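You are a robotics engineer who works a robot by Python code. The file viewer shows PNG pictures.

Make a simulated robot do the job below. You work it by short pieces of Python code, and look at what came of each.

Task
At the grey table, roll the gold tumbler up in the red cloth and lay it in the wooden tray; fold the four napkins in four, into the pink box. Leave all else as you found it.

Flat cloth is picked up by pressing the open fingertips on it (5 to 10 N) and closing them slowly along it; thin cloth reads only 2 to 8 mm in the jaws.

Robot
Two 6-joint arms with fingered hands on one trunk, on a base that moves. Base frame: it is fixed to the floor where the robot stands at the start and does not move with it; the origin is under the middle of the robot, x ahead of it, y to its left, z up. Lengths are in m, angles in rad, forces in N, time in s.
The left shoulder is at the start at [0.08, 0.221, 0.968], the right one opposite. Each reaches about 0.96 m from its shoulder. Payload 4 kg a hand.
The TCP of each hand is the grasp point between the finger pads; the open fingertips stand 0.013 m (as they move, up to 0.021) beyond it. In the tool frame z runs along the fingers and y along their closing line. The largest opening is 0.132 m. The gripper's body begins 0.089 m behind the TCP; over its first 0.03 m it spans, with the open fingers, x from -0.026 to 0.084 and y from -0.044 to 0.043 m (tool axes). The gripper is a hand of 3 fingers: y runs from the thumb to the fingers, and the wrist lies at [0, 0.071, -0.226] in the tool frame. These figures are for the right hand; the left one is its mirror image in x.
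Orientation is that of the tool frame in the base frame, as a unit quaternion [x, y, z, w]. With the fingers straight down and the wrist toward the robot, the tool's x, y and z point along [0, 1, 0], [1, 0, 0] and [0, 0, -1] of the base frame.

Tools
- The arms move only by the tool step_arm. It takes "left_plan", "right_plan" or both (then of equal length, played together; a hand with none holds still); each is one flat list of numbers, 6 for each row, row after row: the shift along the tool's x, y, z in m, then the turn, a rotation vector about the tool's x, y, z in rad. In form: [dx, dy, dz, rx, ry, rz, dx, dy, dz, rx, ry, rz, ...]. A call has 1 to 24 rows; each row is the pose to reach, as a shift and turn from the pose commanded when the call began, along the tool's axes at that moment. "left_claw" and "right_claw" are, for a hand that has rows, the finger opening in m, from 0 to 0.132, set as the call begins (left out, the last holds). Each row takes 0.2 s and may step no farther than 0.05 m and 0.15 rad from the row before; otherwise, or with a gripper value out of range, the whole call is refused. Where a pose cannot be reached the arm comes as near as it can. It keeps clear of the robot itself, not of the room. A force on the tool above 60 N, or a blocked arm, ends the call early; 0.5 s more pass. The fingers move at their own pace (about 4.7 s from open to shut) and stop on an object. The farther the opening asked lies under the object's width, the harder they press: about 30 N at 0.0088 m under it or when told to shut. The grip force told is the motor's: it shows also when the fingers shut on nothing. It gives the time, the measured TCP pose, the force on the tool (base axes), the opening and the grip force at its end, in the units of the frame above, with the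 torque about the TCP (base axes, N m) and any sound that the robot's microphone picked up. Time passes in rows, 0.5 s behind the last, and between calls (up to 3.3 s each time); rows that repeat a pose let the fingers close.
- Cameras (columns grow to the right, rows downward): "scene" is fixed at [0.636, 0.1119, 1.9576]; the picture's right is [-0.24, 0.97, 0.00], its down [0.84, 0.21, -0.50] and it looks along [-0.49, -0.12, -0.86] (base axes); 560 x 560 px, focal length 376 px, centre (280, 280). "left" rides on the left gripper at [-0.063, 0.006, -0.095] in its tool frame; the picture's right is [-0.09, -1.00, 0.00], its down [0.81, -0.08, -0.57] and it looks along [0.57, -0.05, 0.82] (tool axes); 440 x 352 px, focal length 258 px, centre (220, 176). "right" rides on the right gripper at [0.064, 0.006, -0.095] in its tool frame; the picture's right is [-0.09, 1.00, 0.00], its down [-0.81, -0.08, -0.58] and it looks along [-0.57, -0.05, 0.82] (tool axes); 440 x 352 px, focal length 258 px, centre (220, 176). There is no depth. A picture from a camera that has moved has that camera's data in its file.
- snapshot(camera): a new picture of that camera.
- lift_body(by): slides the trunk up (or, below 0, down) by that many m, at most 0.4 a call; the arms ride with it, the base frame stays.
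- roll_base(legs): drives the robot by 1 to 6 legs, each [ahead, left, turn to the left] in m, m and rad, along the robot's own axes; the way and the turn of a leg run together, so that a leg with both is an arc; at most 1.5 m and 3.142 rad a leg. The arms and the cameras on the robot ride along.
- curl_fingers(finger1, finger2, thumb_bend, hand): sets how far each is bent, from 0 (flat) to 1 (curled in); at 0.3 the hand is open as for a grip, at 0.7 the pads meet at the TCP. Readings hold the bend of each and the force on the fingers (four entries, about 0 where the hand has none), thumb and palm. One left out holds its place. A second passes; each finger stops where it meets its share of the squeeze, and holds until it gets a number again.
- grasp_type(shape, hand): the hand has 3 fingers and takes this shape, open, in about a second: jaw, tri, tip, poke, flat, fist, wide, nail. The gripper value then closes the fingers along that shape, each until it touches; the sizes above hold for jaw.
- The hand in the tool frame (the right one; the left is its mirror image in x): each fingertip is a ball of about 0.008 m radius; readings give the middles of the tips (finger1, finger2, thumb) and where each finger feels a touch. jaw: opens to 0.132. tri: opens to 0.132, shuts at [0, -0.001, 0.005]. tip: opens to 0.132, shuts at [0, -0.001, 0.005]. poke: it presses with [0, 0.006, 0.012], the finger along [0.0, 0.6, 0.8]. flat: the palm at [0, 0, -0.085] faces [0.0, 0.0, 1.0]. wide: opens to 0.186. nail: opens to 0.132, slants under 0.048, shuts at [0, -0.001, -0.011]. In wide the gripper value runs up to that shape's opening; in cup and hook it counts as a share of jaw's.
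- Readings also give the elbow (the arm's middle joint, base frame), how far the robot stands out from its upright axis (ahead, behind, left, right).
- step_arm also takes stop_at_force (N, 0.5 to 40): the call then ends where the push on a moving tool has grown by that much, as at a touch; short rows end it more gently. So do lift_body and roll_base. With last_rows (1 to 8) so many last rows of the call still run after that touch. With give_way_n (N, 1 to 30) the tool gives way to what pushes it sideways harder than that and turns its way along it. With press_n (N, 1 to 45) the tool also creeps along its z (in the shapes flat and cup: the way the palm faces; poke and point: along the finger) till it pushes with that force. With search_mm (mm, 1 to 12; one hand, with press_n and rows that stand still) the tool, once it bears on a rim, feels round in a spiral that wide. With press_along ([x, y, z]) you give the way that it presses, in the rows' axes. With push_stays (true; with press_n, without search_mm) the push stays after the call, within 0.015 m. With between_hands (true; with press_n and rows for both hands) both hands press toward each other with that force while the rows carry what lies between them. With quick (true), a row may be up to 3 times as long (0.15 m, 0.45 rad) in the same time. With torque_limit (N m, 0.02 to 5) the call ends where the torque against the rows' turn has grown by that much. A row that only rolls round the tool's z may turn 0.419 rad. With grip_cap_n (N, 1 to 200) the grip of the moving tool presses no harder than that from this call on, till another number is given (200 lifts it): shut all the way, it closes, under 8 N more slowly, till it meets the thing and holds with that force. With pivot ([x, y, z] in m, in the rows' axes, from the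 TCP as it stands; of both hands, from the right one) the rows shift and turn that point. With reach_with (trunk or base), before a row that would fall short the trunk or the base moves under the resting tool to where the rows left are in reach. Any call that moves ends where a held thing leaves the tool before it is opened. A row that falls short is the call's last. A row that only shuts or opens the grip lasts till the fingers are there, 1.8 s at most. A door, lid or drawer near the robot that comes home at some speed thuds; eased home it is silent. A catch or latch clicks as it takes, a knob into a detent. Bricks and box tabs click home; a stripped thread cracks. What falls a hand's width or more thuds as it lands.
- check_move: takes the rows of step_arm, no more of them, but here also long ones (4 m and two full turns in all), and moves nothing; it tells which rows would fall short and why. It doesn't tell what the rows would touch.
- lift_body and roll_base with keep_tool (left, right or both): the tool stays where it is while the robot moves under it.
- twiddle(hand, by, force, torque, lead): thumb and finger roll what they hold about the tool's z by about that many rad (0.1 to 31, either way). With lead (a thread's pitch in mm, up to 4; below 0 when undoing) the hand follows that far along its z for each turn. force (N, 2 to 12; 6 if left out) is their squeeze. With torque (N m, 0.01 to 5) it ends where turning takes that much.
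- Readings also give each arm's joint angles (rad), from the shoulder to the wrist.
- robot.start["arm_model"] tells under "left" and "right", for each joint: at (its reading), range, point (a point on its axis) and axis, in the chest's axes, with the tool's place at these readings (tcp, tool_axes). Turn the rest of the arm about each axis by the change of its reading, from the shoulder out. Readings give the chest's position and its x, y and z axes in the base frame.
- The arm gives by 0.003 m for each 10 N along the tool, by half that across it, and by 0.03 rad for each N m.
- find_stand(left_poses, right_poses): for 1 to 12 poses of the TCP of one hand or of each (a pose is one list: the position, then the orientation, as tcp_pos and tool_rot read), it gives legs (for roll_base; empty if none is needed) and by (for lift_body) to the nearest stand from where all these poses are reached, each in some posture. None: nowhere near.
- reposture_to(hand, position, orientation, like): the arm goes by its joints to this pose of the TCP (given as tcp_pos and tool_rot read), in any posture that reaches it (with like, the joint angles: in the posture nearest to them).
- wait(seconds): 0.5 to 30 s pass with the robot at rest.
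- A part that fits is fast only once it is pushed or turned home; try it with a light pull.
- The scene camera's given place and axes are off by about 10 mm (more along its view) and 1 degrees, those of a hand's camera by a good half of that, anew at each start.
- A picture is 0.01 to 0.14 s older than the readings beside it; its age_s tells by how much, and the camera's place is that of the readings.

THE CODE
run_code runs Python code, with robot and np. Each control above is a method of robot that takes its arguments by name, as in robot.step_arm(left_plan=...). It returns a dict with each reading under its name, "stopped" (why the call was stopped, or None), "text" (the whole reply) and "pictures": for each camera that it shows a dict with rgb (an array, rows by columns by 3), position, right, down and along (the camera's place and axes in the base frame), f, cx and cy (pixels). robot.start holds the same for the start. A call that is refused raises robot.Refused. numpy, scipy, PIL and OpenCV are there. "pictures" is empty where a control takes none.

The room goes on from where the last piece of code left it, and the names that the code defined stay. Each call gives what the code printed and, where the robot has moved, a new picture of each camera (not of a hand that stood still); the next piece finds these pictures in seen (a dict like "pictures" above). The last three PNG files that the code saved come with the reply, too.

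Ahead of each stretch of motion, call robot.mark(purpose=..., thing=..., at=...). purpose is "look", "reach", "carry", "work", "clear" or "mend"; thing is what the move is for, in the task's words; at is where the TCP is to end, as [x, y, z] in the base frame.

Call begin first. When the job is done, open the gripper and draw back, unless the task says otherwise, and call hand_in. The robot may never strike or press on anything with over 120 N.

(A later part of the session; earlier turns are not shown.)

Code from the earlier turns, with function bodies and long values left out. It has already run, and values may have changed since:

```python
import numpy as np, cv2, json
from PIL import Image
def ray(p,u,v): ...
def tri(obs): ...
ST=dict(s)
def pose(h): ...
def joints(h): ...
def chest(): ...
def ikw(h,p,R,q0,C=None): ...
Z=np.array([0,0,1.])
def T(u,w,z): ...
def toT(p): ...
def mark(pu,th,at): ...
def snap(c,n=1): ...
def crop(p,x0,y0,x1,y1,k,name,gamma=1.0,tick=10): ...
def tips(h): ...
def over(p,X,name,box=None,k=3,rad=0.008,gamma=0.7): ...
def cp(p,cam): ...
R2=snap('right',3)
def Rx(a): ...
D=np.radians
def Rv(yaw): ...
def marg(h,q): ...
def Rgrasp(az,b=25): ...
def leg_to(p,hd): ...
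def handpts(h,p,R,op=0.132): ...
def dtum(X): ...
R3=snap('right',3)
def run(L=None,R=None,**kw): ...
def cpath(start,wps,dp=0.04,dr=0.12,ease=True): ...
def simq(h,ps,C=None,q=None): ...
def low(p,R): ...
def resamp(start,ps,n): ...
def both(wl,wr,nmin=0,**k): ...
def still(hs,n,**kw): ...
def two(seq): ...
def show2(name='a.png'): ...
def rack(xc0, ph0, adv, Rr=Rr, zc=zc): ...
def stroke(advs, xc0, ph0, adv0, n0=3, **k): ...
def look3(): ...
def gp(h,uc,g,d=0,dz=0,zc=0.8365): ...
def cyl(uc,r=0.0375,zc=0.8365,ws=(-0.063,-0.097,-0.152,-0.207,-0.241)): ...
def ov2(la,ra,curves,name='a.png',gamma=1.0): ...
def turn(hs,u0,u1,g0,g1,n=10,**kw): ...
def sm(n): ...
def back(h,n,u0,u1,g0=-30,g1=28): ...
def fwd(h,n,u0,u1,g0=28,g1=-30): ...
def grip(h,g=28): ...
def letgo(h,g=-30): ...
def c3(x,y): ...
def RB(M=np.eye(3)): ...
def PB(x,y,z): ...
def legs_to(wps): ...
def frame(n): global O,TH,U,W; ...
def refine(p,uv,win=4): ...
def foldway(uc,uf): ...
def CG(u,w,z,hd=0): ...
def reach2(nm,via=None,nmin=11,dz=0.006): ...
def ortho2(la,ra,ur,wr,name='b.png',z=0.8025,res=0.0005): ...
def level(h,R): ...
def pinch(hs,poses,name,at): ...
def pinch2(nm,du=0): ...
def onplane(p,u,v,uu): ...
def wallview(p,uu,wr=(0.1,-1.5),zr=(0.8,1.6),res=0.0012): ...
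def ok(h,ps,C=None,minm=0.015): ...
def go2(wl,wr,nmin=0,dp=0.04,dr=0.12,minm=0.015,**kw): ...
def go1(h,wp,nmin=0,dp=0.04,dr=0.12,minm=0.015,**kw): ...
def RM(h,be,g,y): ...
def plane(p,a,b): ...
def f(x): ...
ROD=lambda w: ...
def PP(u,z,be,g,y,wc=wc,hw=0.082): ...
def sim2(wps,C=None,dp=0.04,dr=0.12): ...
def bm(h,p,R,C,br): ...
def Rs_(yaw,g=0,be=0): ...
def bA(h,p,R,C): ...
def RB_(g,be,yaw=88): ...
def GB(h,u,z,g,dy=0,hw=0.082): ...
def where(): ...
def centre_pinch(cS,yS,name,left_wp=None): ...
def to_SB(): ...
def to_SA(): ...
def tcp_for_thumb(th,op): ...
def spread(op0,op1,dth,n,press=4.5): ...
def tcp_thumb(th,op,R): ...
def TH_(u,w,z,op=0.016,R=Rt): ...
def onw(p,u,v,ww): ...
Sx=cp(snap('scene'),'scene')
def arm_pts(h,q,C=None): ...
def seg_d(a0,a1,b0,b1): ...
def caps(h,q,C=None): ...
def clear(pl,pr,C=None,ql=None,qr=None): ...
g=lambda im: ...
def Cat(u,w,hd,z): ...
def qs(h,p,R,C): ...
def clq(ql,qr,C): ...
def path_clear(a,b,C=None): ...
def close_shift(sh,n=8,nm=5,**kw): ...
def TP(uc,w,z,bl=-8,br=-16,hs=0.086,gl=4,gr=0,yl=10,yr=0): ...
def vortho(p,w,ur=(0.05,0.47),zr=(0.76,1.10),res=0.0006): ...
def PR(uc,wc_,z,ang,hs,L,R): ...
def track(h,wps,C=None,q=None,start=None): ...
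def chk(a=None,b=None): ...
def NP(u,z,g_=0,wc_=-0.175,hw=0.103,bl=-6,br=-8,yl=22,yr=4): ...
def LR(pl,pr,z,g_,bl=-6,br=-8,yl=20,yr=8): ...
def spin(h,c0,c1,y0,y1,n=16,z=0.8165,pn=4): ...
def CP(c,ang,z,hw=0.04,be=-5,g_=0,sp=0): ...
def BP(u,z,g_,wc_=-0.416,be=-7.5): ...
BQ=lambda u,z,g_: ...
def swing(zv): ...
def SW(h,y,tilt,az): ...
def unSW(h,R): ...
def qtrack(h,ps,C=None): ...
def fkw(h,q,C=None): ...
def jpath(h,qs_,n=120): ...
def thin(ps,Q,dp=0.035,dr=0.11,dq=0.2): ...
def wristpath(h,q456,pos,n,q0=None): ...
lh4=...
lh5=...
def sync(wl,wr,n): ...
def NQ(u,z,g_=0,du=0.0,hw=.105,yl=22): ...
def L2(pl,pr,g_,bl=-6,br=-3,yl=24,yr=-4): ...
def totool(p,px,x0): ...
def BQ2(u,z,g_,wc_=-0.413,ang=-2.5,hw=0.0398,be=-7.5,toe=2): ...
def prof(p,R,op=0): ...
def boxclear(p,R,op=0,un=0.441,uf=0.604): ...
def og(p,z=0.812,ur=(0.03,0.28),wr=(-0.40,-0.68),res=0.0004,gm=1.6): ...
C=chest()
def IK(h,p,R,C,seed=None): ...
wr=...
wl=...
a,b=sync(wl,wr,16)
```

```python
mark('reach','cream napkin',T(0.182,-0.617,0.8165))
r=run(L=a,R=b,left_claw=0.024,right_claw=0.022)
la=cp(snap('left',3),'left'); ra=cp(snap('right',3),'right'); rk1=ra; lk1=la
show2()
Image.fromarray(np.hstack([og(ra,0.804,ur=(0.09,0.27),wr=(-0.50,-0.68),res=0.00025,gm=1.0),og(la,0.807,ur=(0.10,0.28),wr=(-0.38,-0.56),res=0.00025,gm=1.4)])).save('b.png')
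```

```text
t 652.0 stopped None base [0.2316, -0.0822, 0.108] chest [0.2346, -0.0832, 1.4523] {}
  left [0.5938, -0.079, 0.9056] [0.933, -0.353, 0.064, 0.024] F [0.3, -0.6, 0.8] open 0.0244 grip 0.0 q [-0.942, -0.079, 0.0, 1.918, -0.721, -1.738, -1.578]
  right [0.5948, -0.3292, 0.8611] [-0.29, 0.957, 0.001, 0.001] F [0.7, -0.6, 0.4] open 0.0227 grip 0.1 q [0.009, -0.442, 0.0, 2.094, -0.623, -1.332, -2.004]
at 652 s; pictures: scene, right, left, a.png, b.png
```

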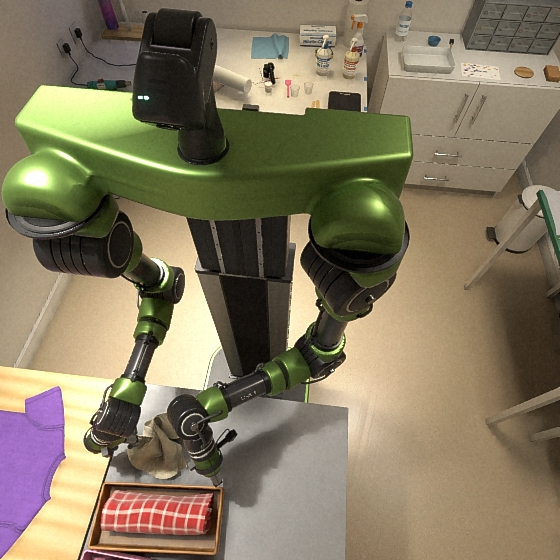

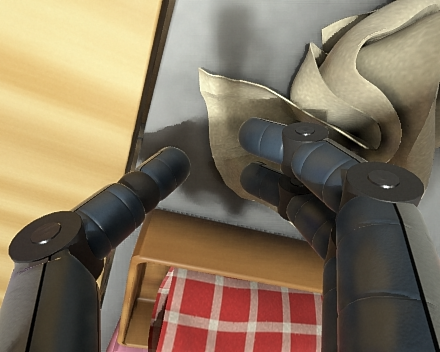

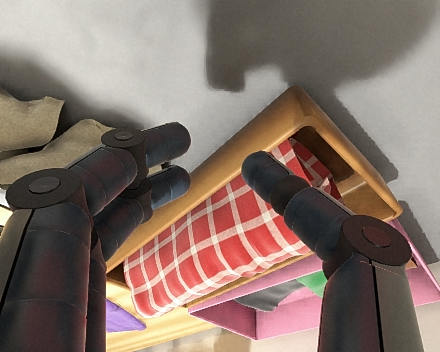

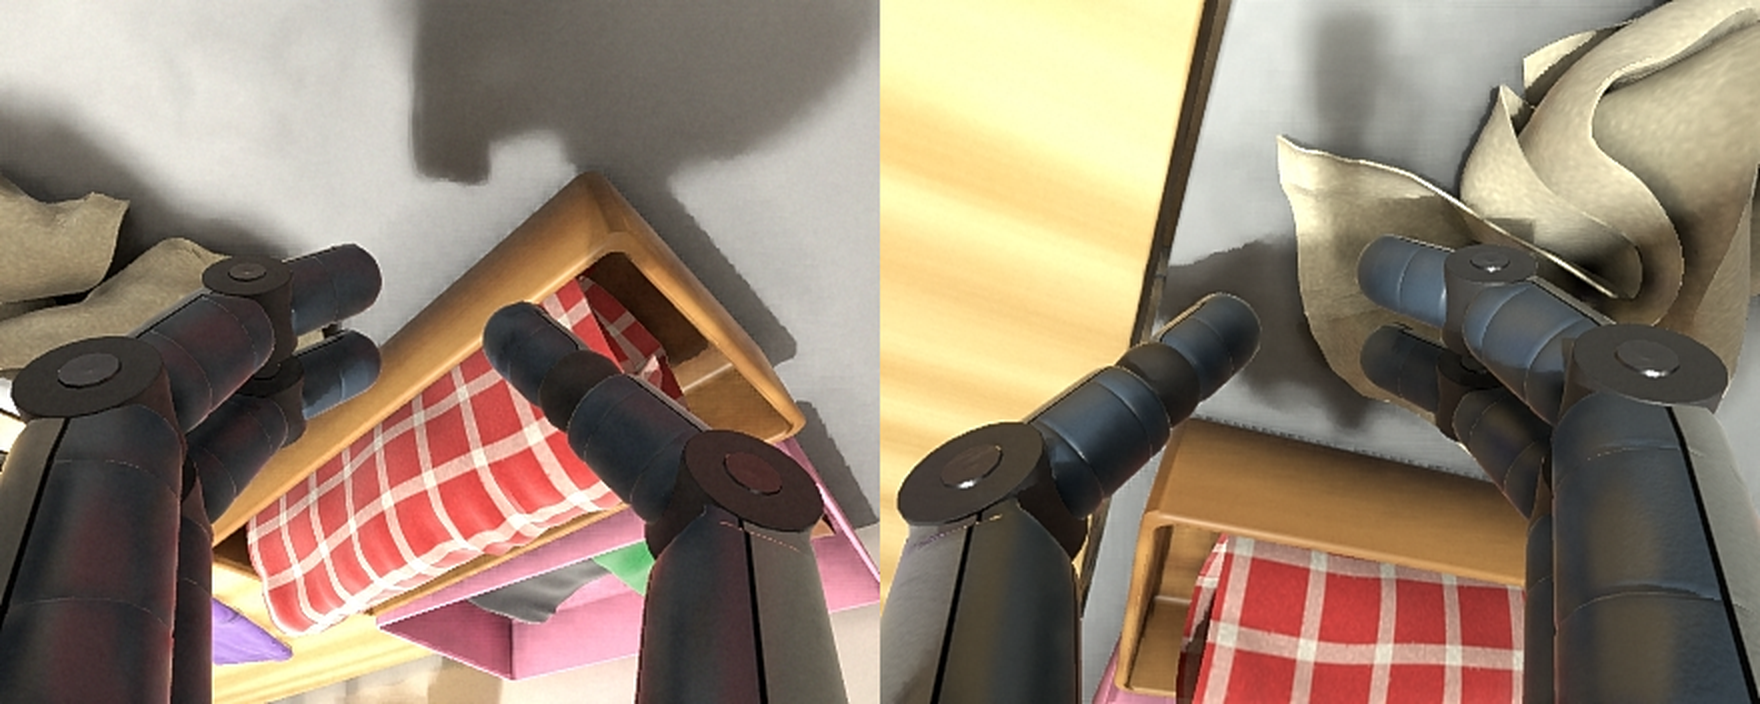

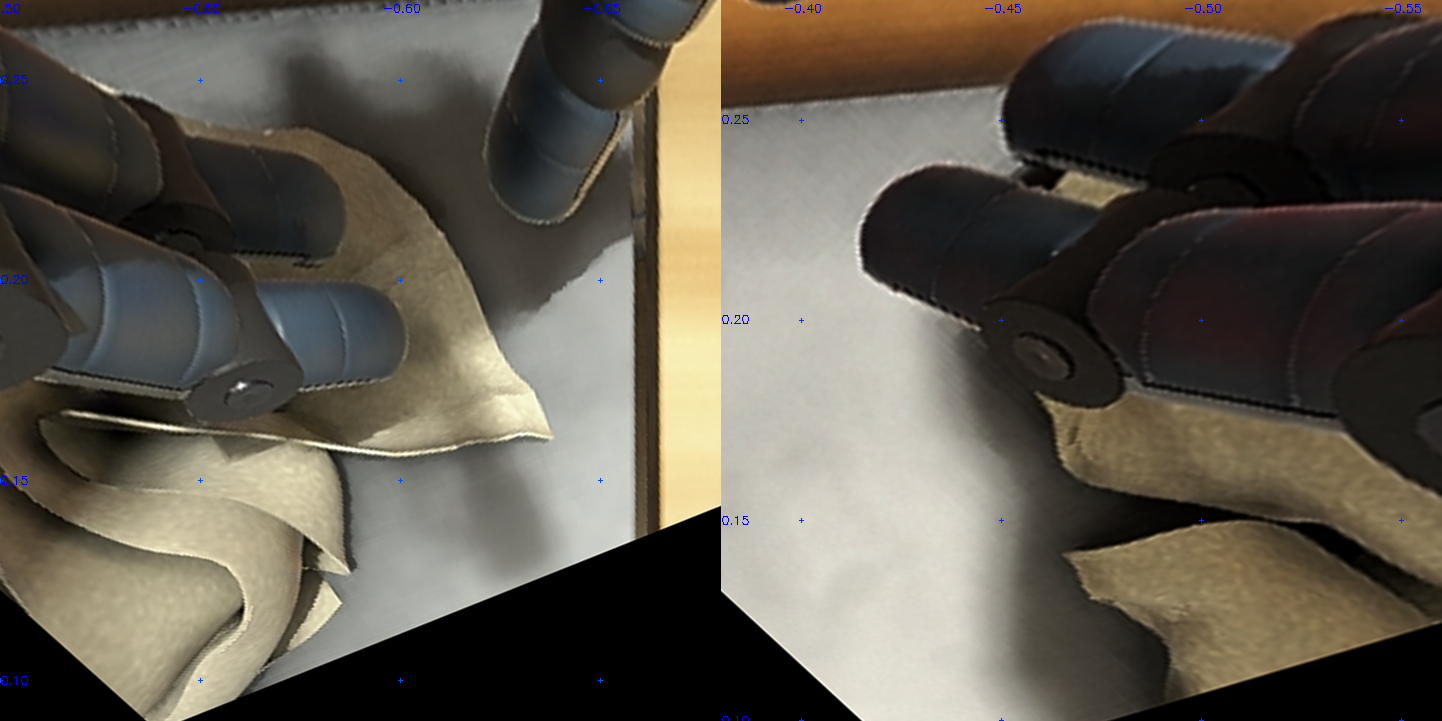

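```python
Rk=level('right',RM('right',0,0,70))
r=go1('right',[(T(0.182,-0.611,0.835),Rk),(T(0.182,-0.6105,0.8175),Rk)],dp=0.015,right_claw=0.03)
r=still(['right'],4,press_n=6); print(toT(tips('right')).round(4).tolist())
ra=cp(snap('right',2),'right'); crop(ra,110,40,350,260,4,'a.png')
mark('work','cream napkin',T(0.182,-0.6105,0.815))
r=still(['right'],8,press_n=6,right_claw=0.0,grip_cap_n=10)
ra=cp(snap('right',2),'right'); crop(ra,110,40,350,260,4,'b.png')
```

```text
right n 4 err 0.0000 margin 0.52 maxdq 0.09 qend [-0.03 -0.4   1.94 -0.67 -1.35 -1.8 ]
t 653.3 stopped None base [0.2316, -0.0822, 0.108] chest [0.2346, -0.0832, 1.4523] {}
  right [0.5933, -0.3219, 0.8176] [-0.23, 0.973, 0.005, 0.0] F [0.4, -0.6, 0.0] open 0.0302 grip 0.0 q [-0.033, -0.408, 0.0, 1.948, -0.668, -1.344, -1.798]
t 654.3 stopped None base [0.2316, -0.0823, 0.108] chest [0.2337, -0.083, 1.4525] {}
  right [0.5933, -0.322, 0.8144] [-0.229, 0.973, 0.004, 0.001] F [-0.5, -1.5, 7.1] open 0.0308 grip 0.0 q [-0.033, -0.407, 0.0, 1.936, -0.672, -1.335, -1.789]
[[0.1625, -0.5932, 0.81], [0.185, -0.5846, 0.8103], [0.1903, -0.6326, 0.8106]]
t 658.1 stopped None base [0.2316, -0.0822, 0.108] chest [0.2342, -0.0829, 1.4523] {}
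  right [0.5943, -0.3218, 0.8153] [-0.23, 0.973, 0.005, 0.002] F [0.6, -0.5, 5.2] open 0.0 grip 9.8 q [-0.031, -0.407, 0.0, 1.939, -0.668, -1.335, -1.792]
at 658 s; pictures: scene, right, a.png, b.png
```

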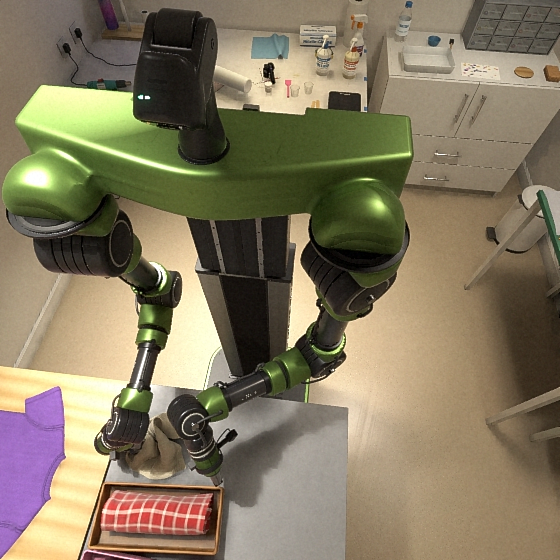

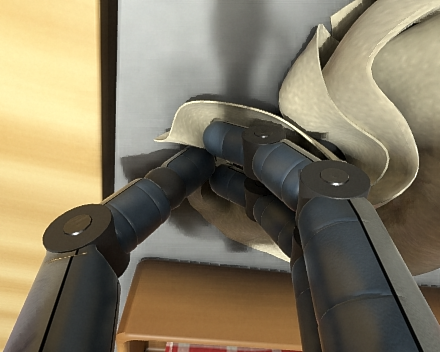

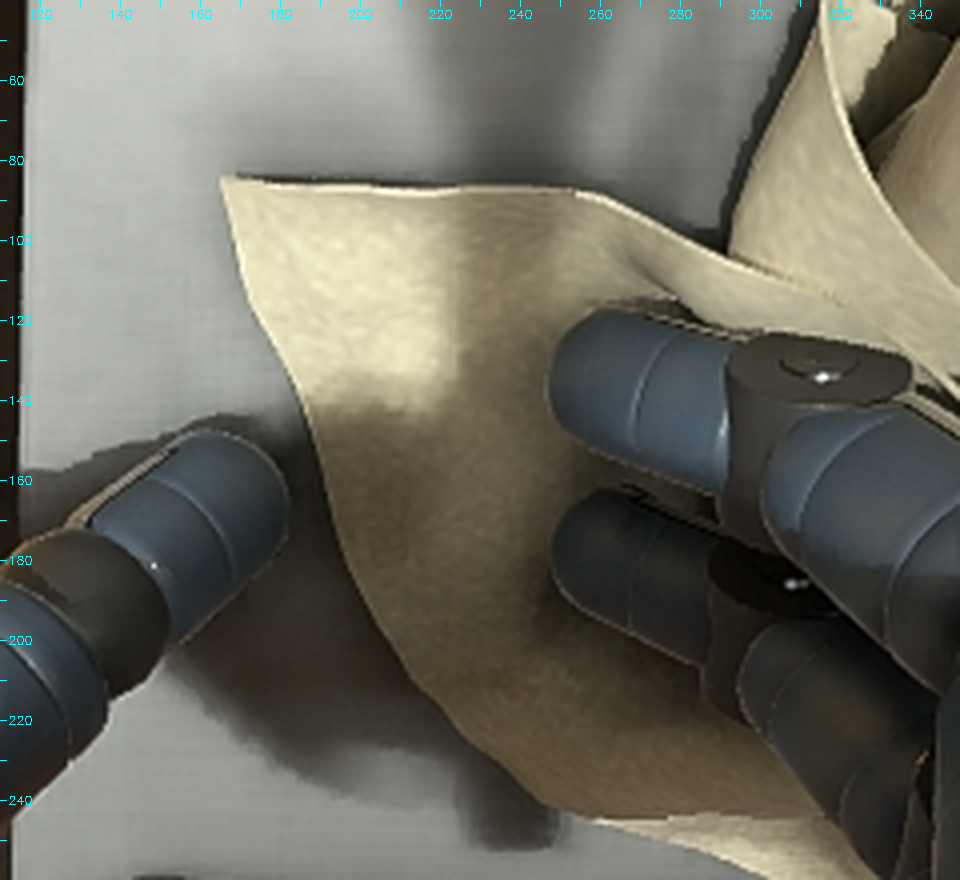

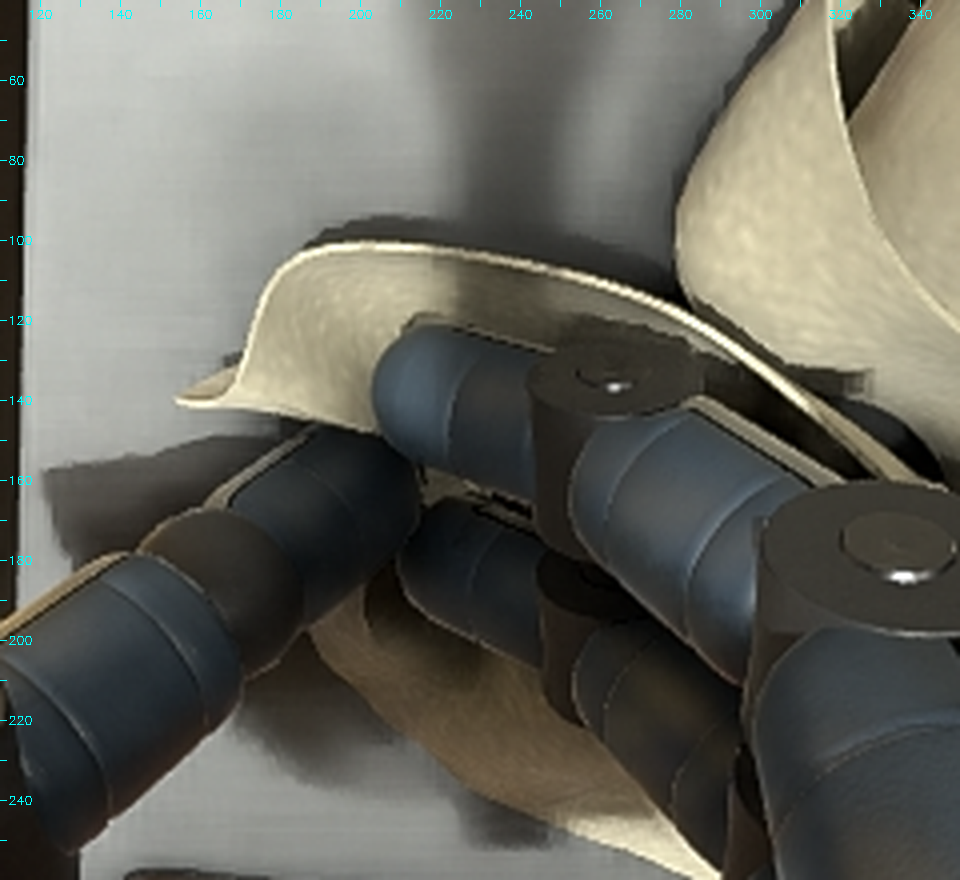

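```python
mark('mend','cream napkin',T(0.182,-0.612,0.84))
p,R=pose('right')
r=run(R=[(p+0.012*Z,R),(p+0.022*Z,R),(p+0.026*Z,R)],right_claw=0.03)
ra=cp(snap('right',3),'right'); rk2=ra; crop(ra,110,20,350,260,4,'a.png')
Image.fromarray(og(ra,0.803,ur=(0.09,0.27),wr=(-0.50,-0.68),res=0.00022,gm=1.0)).save('b.png')
```

```text
t 659.2 stopped None base [0.2316, -0.0822, 0.108] chest [0.2346, -0.0832, 1.4523] {}
  right [0.5931, -0.3217, 0.8379] [-0.23, 0.973, 0.005, 0.0] F [0.7, -0.7, -0.3] open 0.03 grip 0.0 q [-0.035, -0.415, 0.0, 2.012, -0.661, -1.389, -1.834]
at 659 s; pictures: scene, right, a.png, b.png
```

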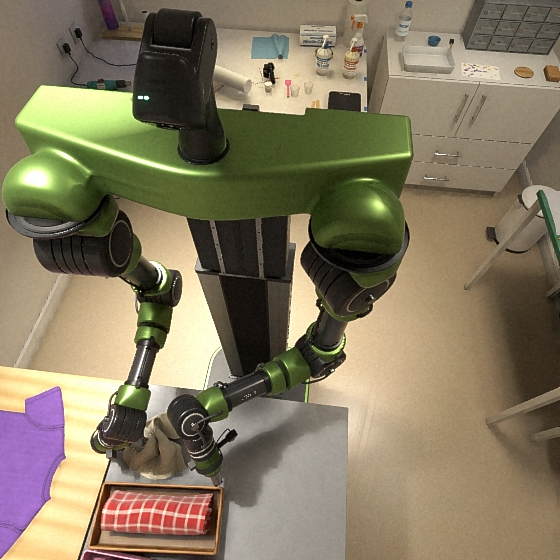

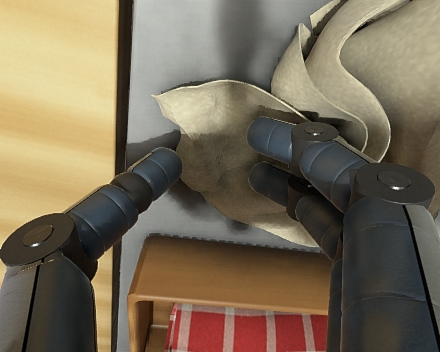

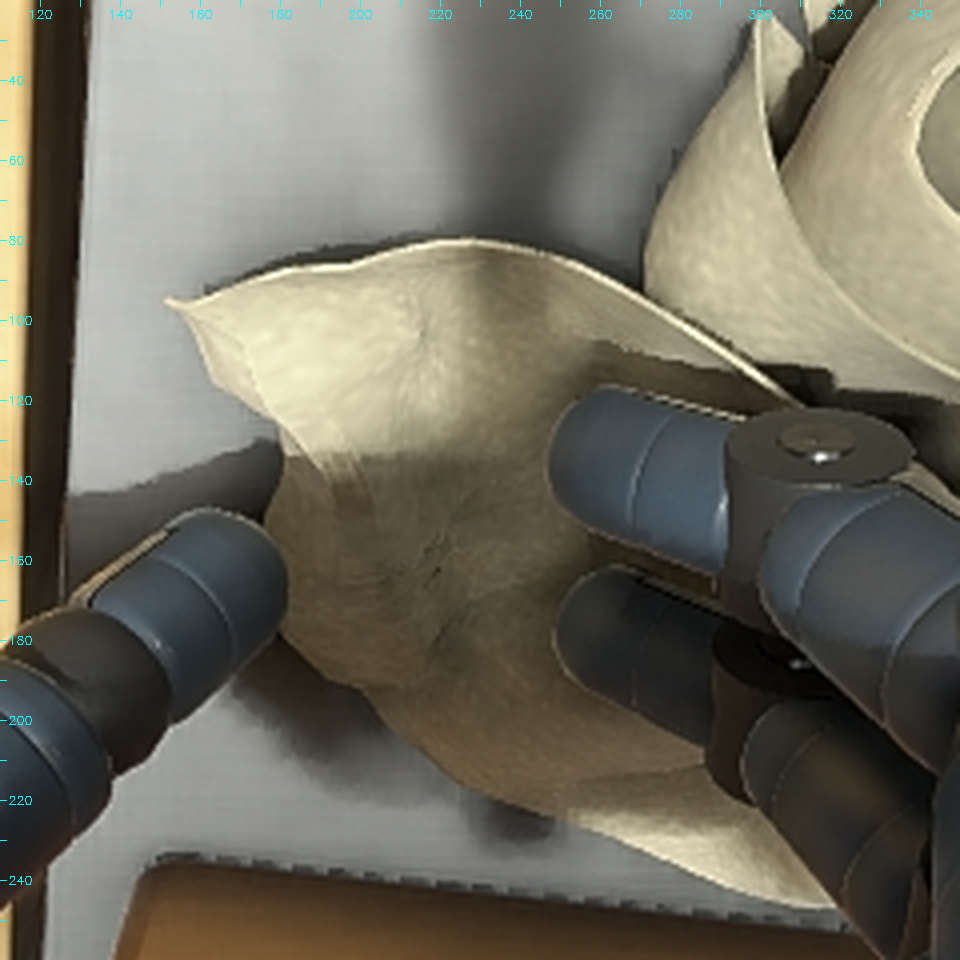

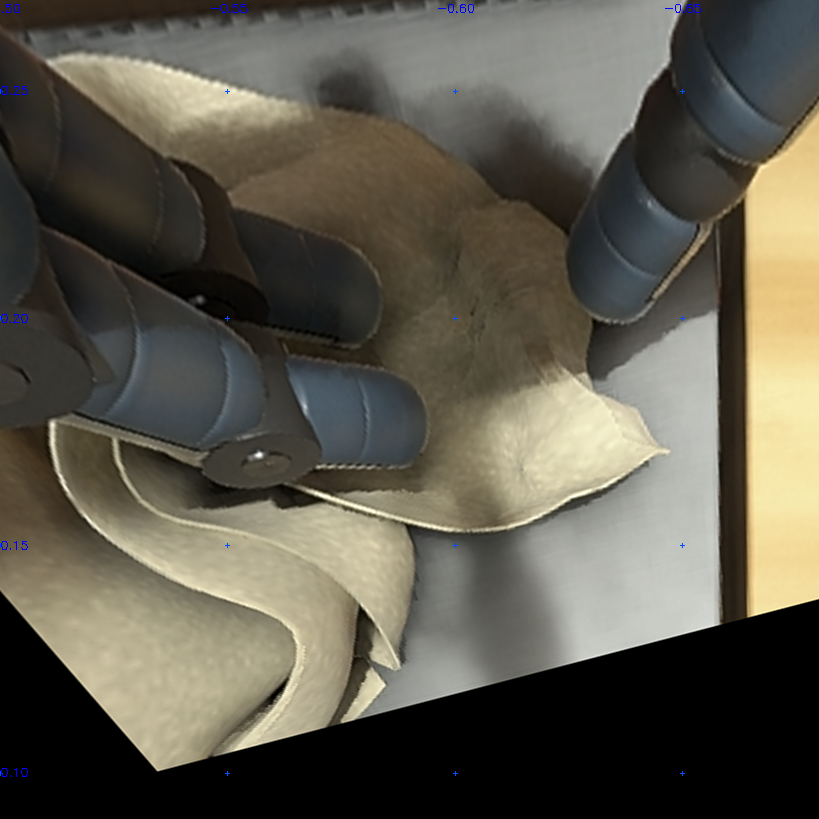

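```python
Rk=level('right',RM('right',0,0,92))
th=np.array([0.174,-0.636]); dv=np.array([np.cos(D(88)),np.sin(D(88))]); c_=th+0.022*dv
a=cpath(pose('right'),[(T(*c_,0.832),Rk),(T(*c_,0.8175),Rk)],dp=0.012,dr=0.1)
print(path_clear([pose('left')]*len(a),a)); t=chk(None,a)
if ok('right',a) and 'every row' in t:
    r=run(R=a,right_claw=0.026)
    r=still(['right'],4,press_n=7); print(toT(tips('right')).round(4).tolist(),ST['right_finger forces'])
    ra=cp(snap('right',2),'right'); crop(ra,110,40,350,260,4,'a.png')
```

```text
[0.058 0.059 0.061 0.063 0.067 0.068]
every row is in reach
right fingertips at the last pose, as now bent (base frame): [[0.573, -0.304, 0.813], [0.597, -0.302, 0.813], [0.589, -0.35, 0.813]]
right n 6 err 0.0000 margin 0.39 maxdq 0.07 qend [-0.02 -0.35  1.91 -0.67 -1.59 -1.52]
t 660.7 stopped None base [0.2316, -0.0822, 0.108] chest [0.2347, -0.0833, 1.4523] {}
  right [0.5868, -0.3269, 0.8181] [-0.039, 0.999, 0.011, 0.001] F [0.7, -0.9, -0.1] open 0.0269 grip 0.0 q [-0.021, -0.361, 0.0, 1.918, -0.675, -1.59, -1.518]
t 662.2 stopped None base [0.2316, -0.0823, 0.108] chest [0.2338, -0.083, 1.4524] {}
  right [0.587, -0.3272, 0.8145] [-0.039, 0.999, 0.007, 0.002] F [-0.5, -1.6, 9.3] open 0.0263 grip 0.1 q [-0.024, -0.358, 0.0, 1.904, -0.682, -1.583, -1.506]
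[[0.1641, -0.594, 0.81], [0.1882, -0.5947, 0.81], [0.1747, -0.6363, 0.81]] [0.0, 0.0, 0.0, 0.0, 8.9, 0.0]
at 662 s; pictures: scene, right, a.png
```

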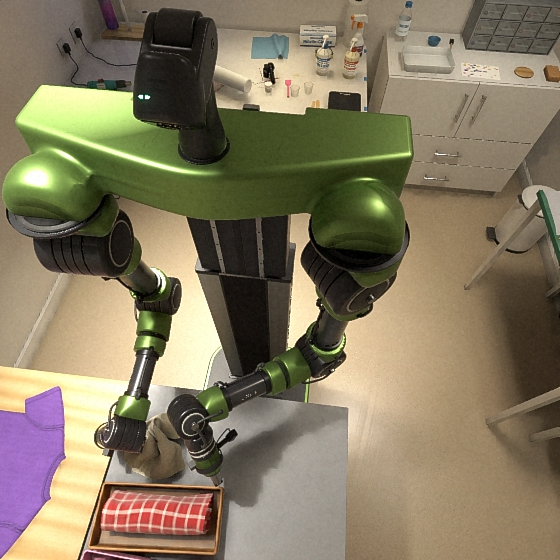

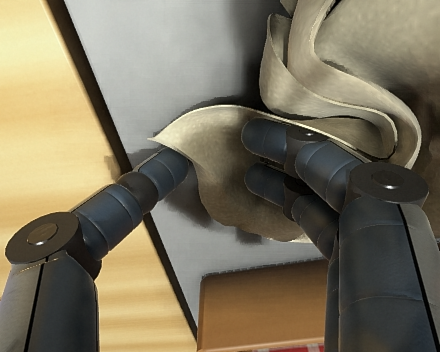

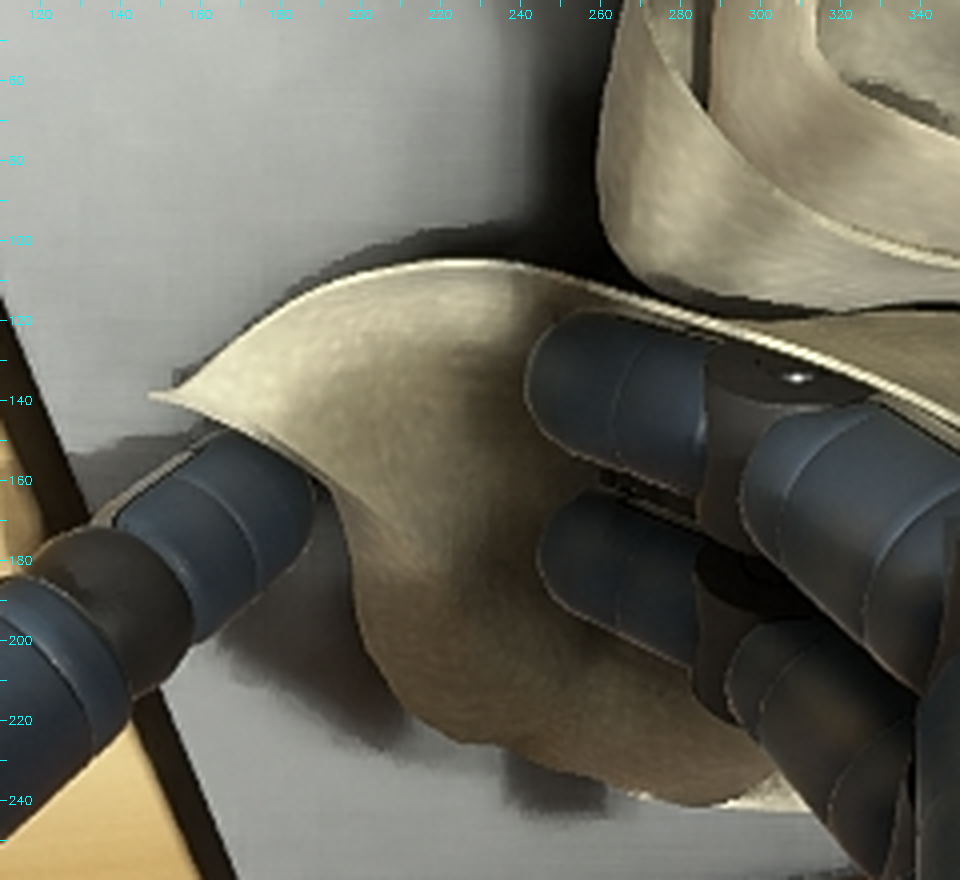

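```python
rk3=ra
X,e=tri([(rk2,151,95),(rk3,147,139)]); print('tip',toT(X).round(4),e)
X,e=tri([(rk2,180,127),(rk3,194,164)]); print('notch',toT(X).round(4),e)
X,e=tri([(rk2,163,115),(rk3,178,152)]); print('e1',toT(X).round(4),e)
X,e=tri([(rk2,200,191),(rk3,228,226)]); print('e2',toT(X).round(4),e)
over(rk3,tips('right'),'a.png',box=(110,60,330,260),k=5)
sc=cp(snap('scene',4),'scene'); crop(sc,80,400,200,490,8,'b.png')
print(ST['right_touch'])
```

```text
tip [ 0.175  -0.6516  0.7845] [[-1.3, -5.0], [3.1, 4.3]]
notch [ 0.1963 -0.6316  0.7773] [[-0.3, -0.6], [0.5, 0.5]]
e1 [ 0.2051 -0.6473  0.7448] [[-0.5, -1.0], [0.8, 0.8]]
e2 [ 0.2132 -0.6133  0.8162] [[-1.6, -2.4], [2.5, 2.1]]
[None, None, [0.003, -0.0235, 0.0128]]
at 662 s; pictures: a.png, b.png
```

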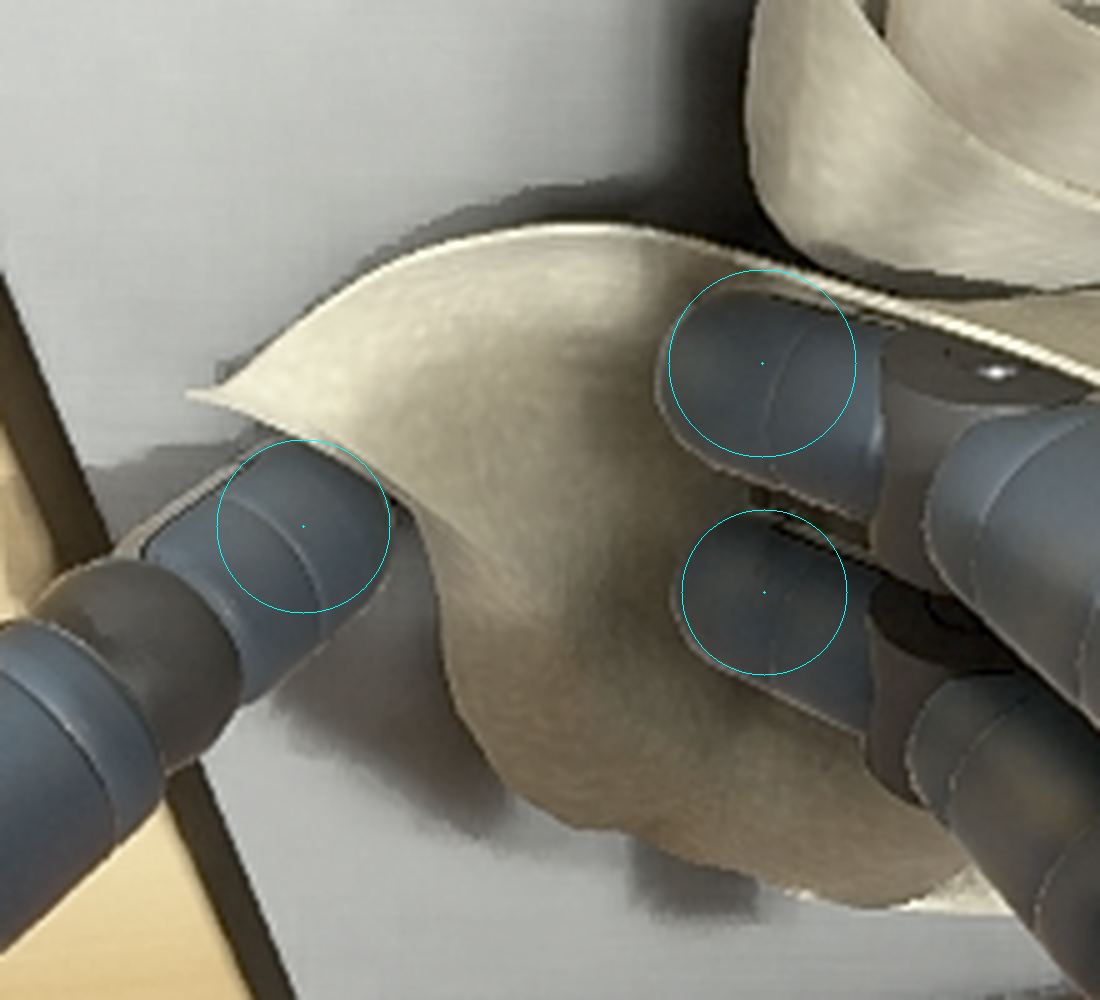

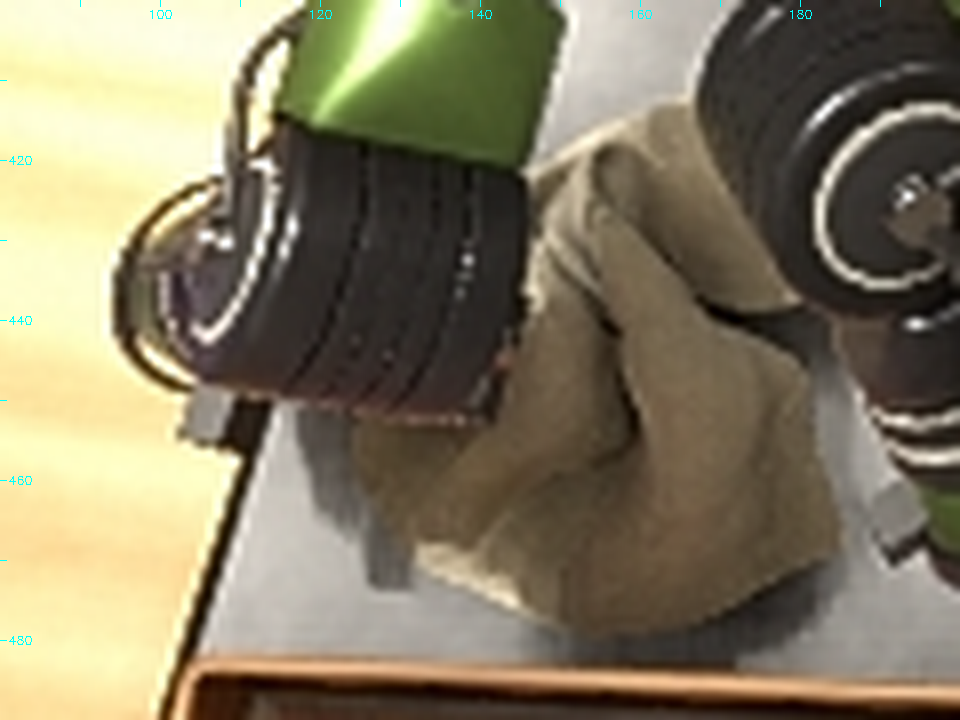

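```python
def onz(p,px,z):
    o,d=ray(p,*px); return toT(o+d*(z-o[2])/d[2])
for nm,px,z in [('tip',(147,139),0.806),('far1',(170,147),0.806),('far2',(193,162),0.805),('far3',(200,197),0.803),('far4',(214,221),0.803),('near1',(180,117),0.808),('near2',(205,106),0.809),('near3',(235,105),0.81),('near4',(270,116),0.812)]:
    print(nm,onz(rk3,px,z).round(4))
Image.fromarray(og(rk3,0.806,ur=(0.12,0.24),wr=(-0.55,-0.67),res=0.00015,gm=0.9)).save('b.png')
```

```text
tip [ 0.1621 -0.6446  0.806 ]
far1 [ 0.1675 -0.6355  0.806 ]
far2 [ 0.1775 -0.6269  0.805 ]
far3 [ 0.2011 -0.6278  0.803 ]
far4 [ 0.2201 -0.623   0.803 ]
near1 [ 0.1532 -0.6274  0.808 ]
near2 [ 0.1496 -0.6163  0.809 ]
near3 [ 0.1505 -0.6044  0.81  ]
near4 [ 0.1561 -0.591   0.812 ]
at 662 s; pictures: b.png
```

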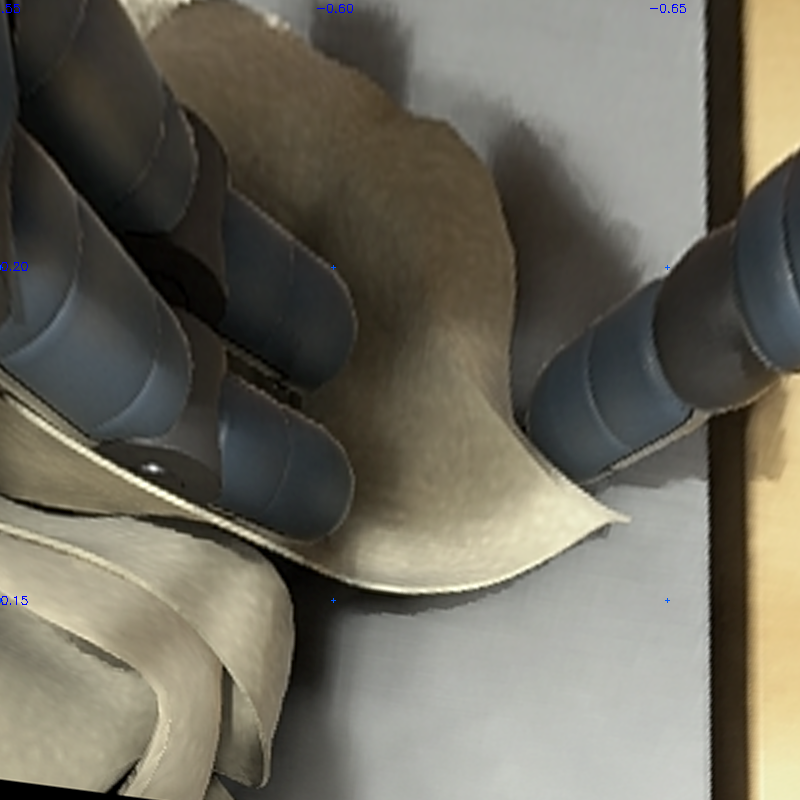

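```python
p,R=pose('right')
r=run(R=[(p,R@Rx(0.012))]*3,press_n=8)
print(toT(tips('right')).round(4).tolist(),ST['right_finger forces'],ST['right_touch'])
```

```text
t 663.2 stopped None base [0.2316, -0.0822, 0.108] chest [0.234, -0.0827, 1.4523] {}
  right [0.5871, -0.3264, 0.8145] [-0.038, 0.999, 0.003, -0.001] F [-0.8, -0.6, 8.7] open 0.0266 grip 0.0 q [-0.033, -0.354, 0.0, 1.899, -0.689, -1.595, -1.501]
[[0.1643, -0.5932, 0.8099], [0.1884, -0.594, 0.8098], [0.1746, -0.6368, 0.8102]] [0.0, 0.0, 0.0, 0.0, 7.7, 0.0] [None, None, [0.0013, -0.0231, 0.0139]]
at 663 s; pictures: scene
```

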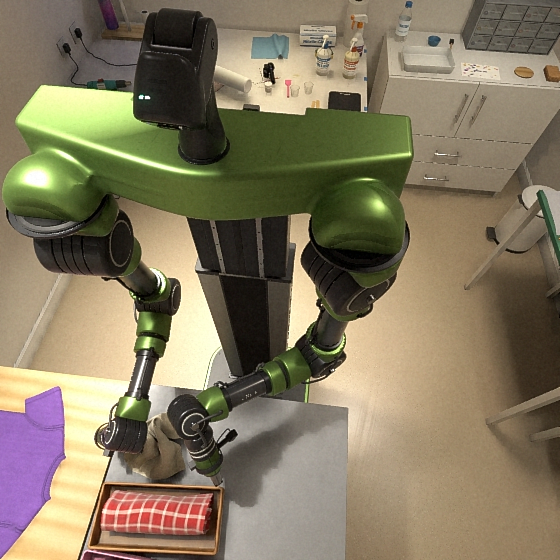

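```python
p,R=pose('right')
r=run(R=[(p,R@Rx(0.024))]*3,press_n=8)
print(toT(tips('right')).round(4).tolist(),ST['right_finger forces'],ST['right_touch'],ST.get('right_torque'))
```

```text
t 664.3 stopped None base [0.2316, -0.0822, 0.108] chest [0.2338, -0.0826, 1.4524] {}
  right [0.5872, -0.3256, 0.8148] [-0.038, 0.999, -0.005, 0.002] F [-1.4, 0.5, 10.1] open 0.0249 grip 0.1 q [-0.052, -0.354, 0.0, 1.897, -0.707, -1.602, -1.484]
[[0.1644, -0.593, 0.8095], [0.1885, -0.5944, 0.8096], [0.1748, -0.6362, 0.8104]] [0.0, 0.0, 0.0, 0.0, 2.6, 0.1] [None, None, [0.0031, -0.0247, 0.0152]] None
at 664 s; pictures: scene
```

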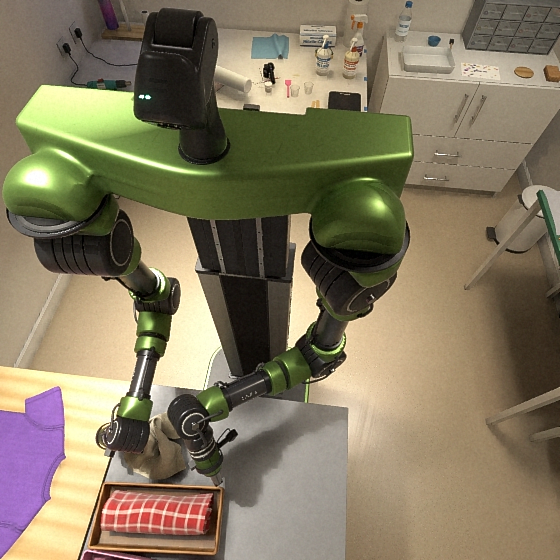

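```python
mark('work','cream napkin',pose('right')[0])
r=still(['right'],8,press_n=8,right_claw=0.0,grip_cap_n=10)
print(toT(tips('right')).round(4).tolist(),ST['right_finger forces'],ST['right_touch'])
ra=cp(snap('right',3),'right'); crop(ra,110,60,330,260,5,'b.png',gamma=0.8)
```

```text
t 668.0 stopped None base [0.2317, -0.0823, 0.108] chest [0.2342, -0.083, 1.4523] {}
  right [0.5877, -0.3265, 0.8153] [-0.038, 0.999, -0.008, 0.002] F [0.2, -1.8, 8.8] open 0.0 grip 10.6 q [-0.054, -0.354, 0.0, 1.897, -0.71, -1.606, -1.482]
[[0.1649, -0.6091, 0.8101], [0.1884, -0.6109, 0.8095], [0.176, -0.6201, 0.8103]] [0.1, 0.0, 0.0, 0.1, 3.3, 0.0] [None, None, [0.0021, -0.0047, 0.0122]]
at 668 s; pictures: scene, right, b.png
```

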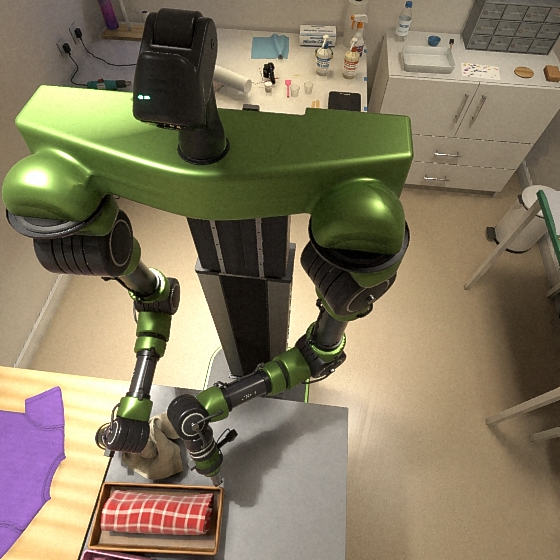

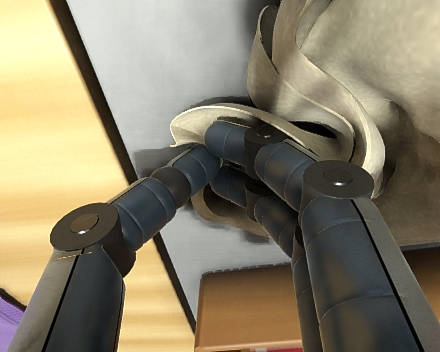

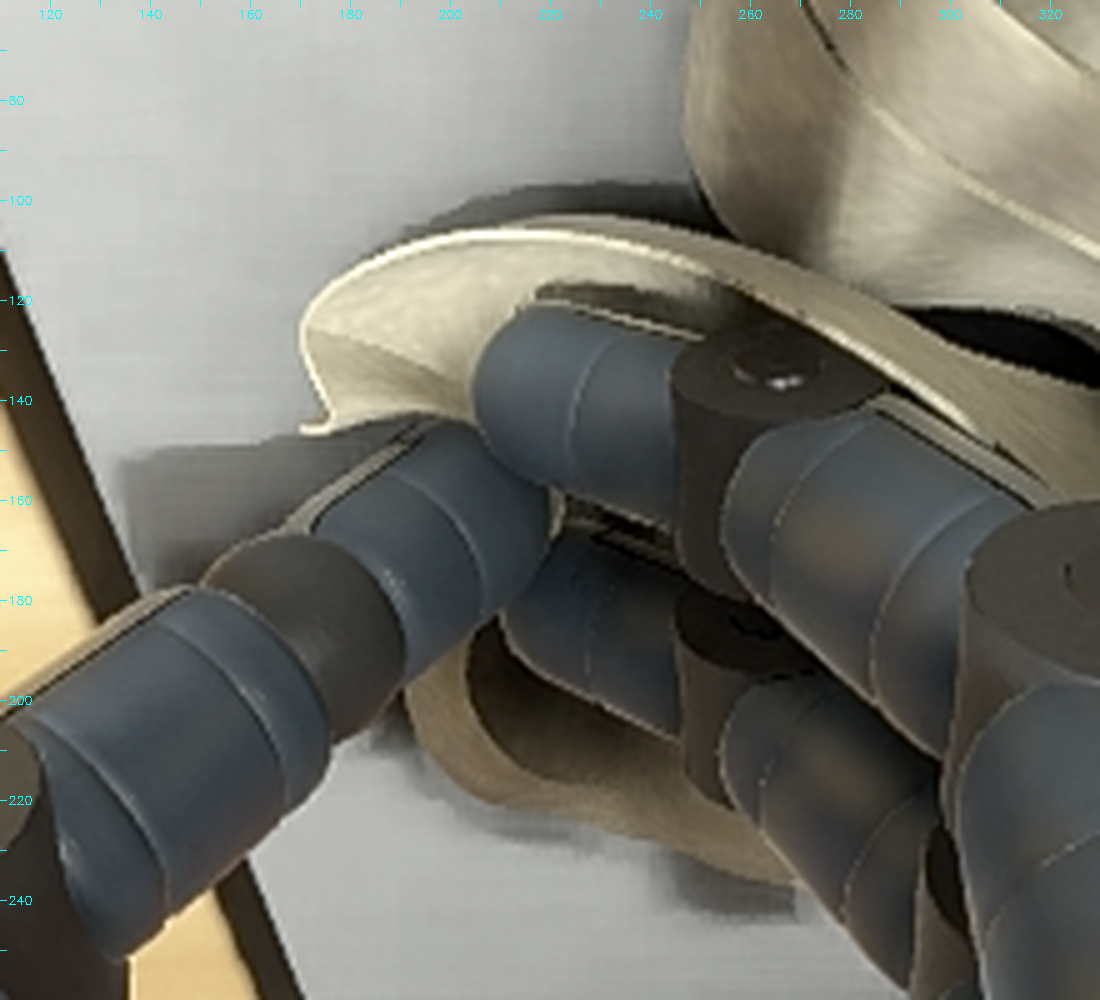

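```python
p,R=pose('right')
r=run(R=[(p+0.008*Z,R),(p+0.018*Z,R),(p+0.028*Z,R),(p+0.032*Z,R)])
ra=cp(snap('right',3),'right'); rk4=ra; crop(ra,110,20,350,260,4,'a.png',gamma=0.8)
Image.fromarray(og(ra,0.805,ur=(0.09,0.27),wr=(-0.50,-0.68),res=0.00022,gm=0.9)).save('b.png')
```

```text
t 669.3 stopped None base [0.2316, -0.0822, 0.108] chest [0.2348, -0.0832, 1.4523] {}
  right [0.5868, -0.3261, 0.8435] [-0.038, 0.999, -0.006, 0.001] F [0.4, -0.2, -0.4] open 0.0 grip 9.9 q [-0.054, -0.363, 0.0, 1.988, -0.712, -1.669, -1.536]
at 669 s; pictures: scene, right, a.png, b.png
```

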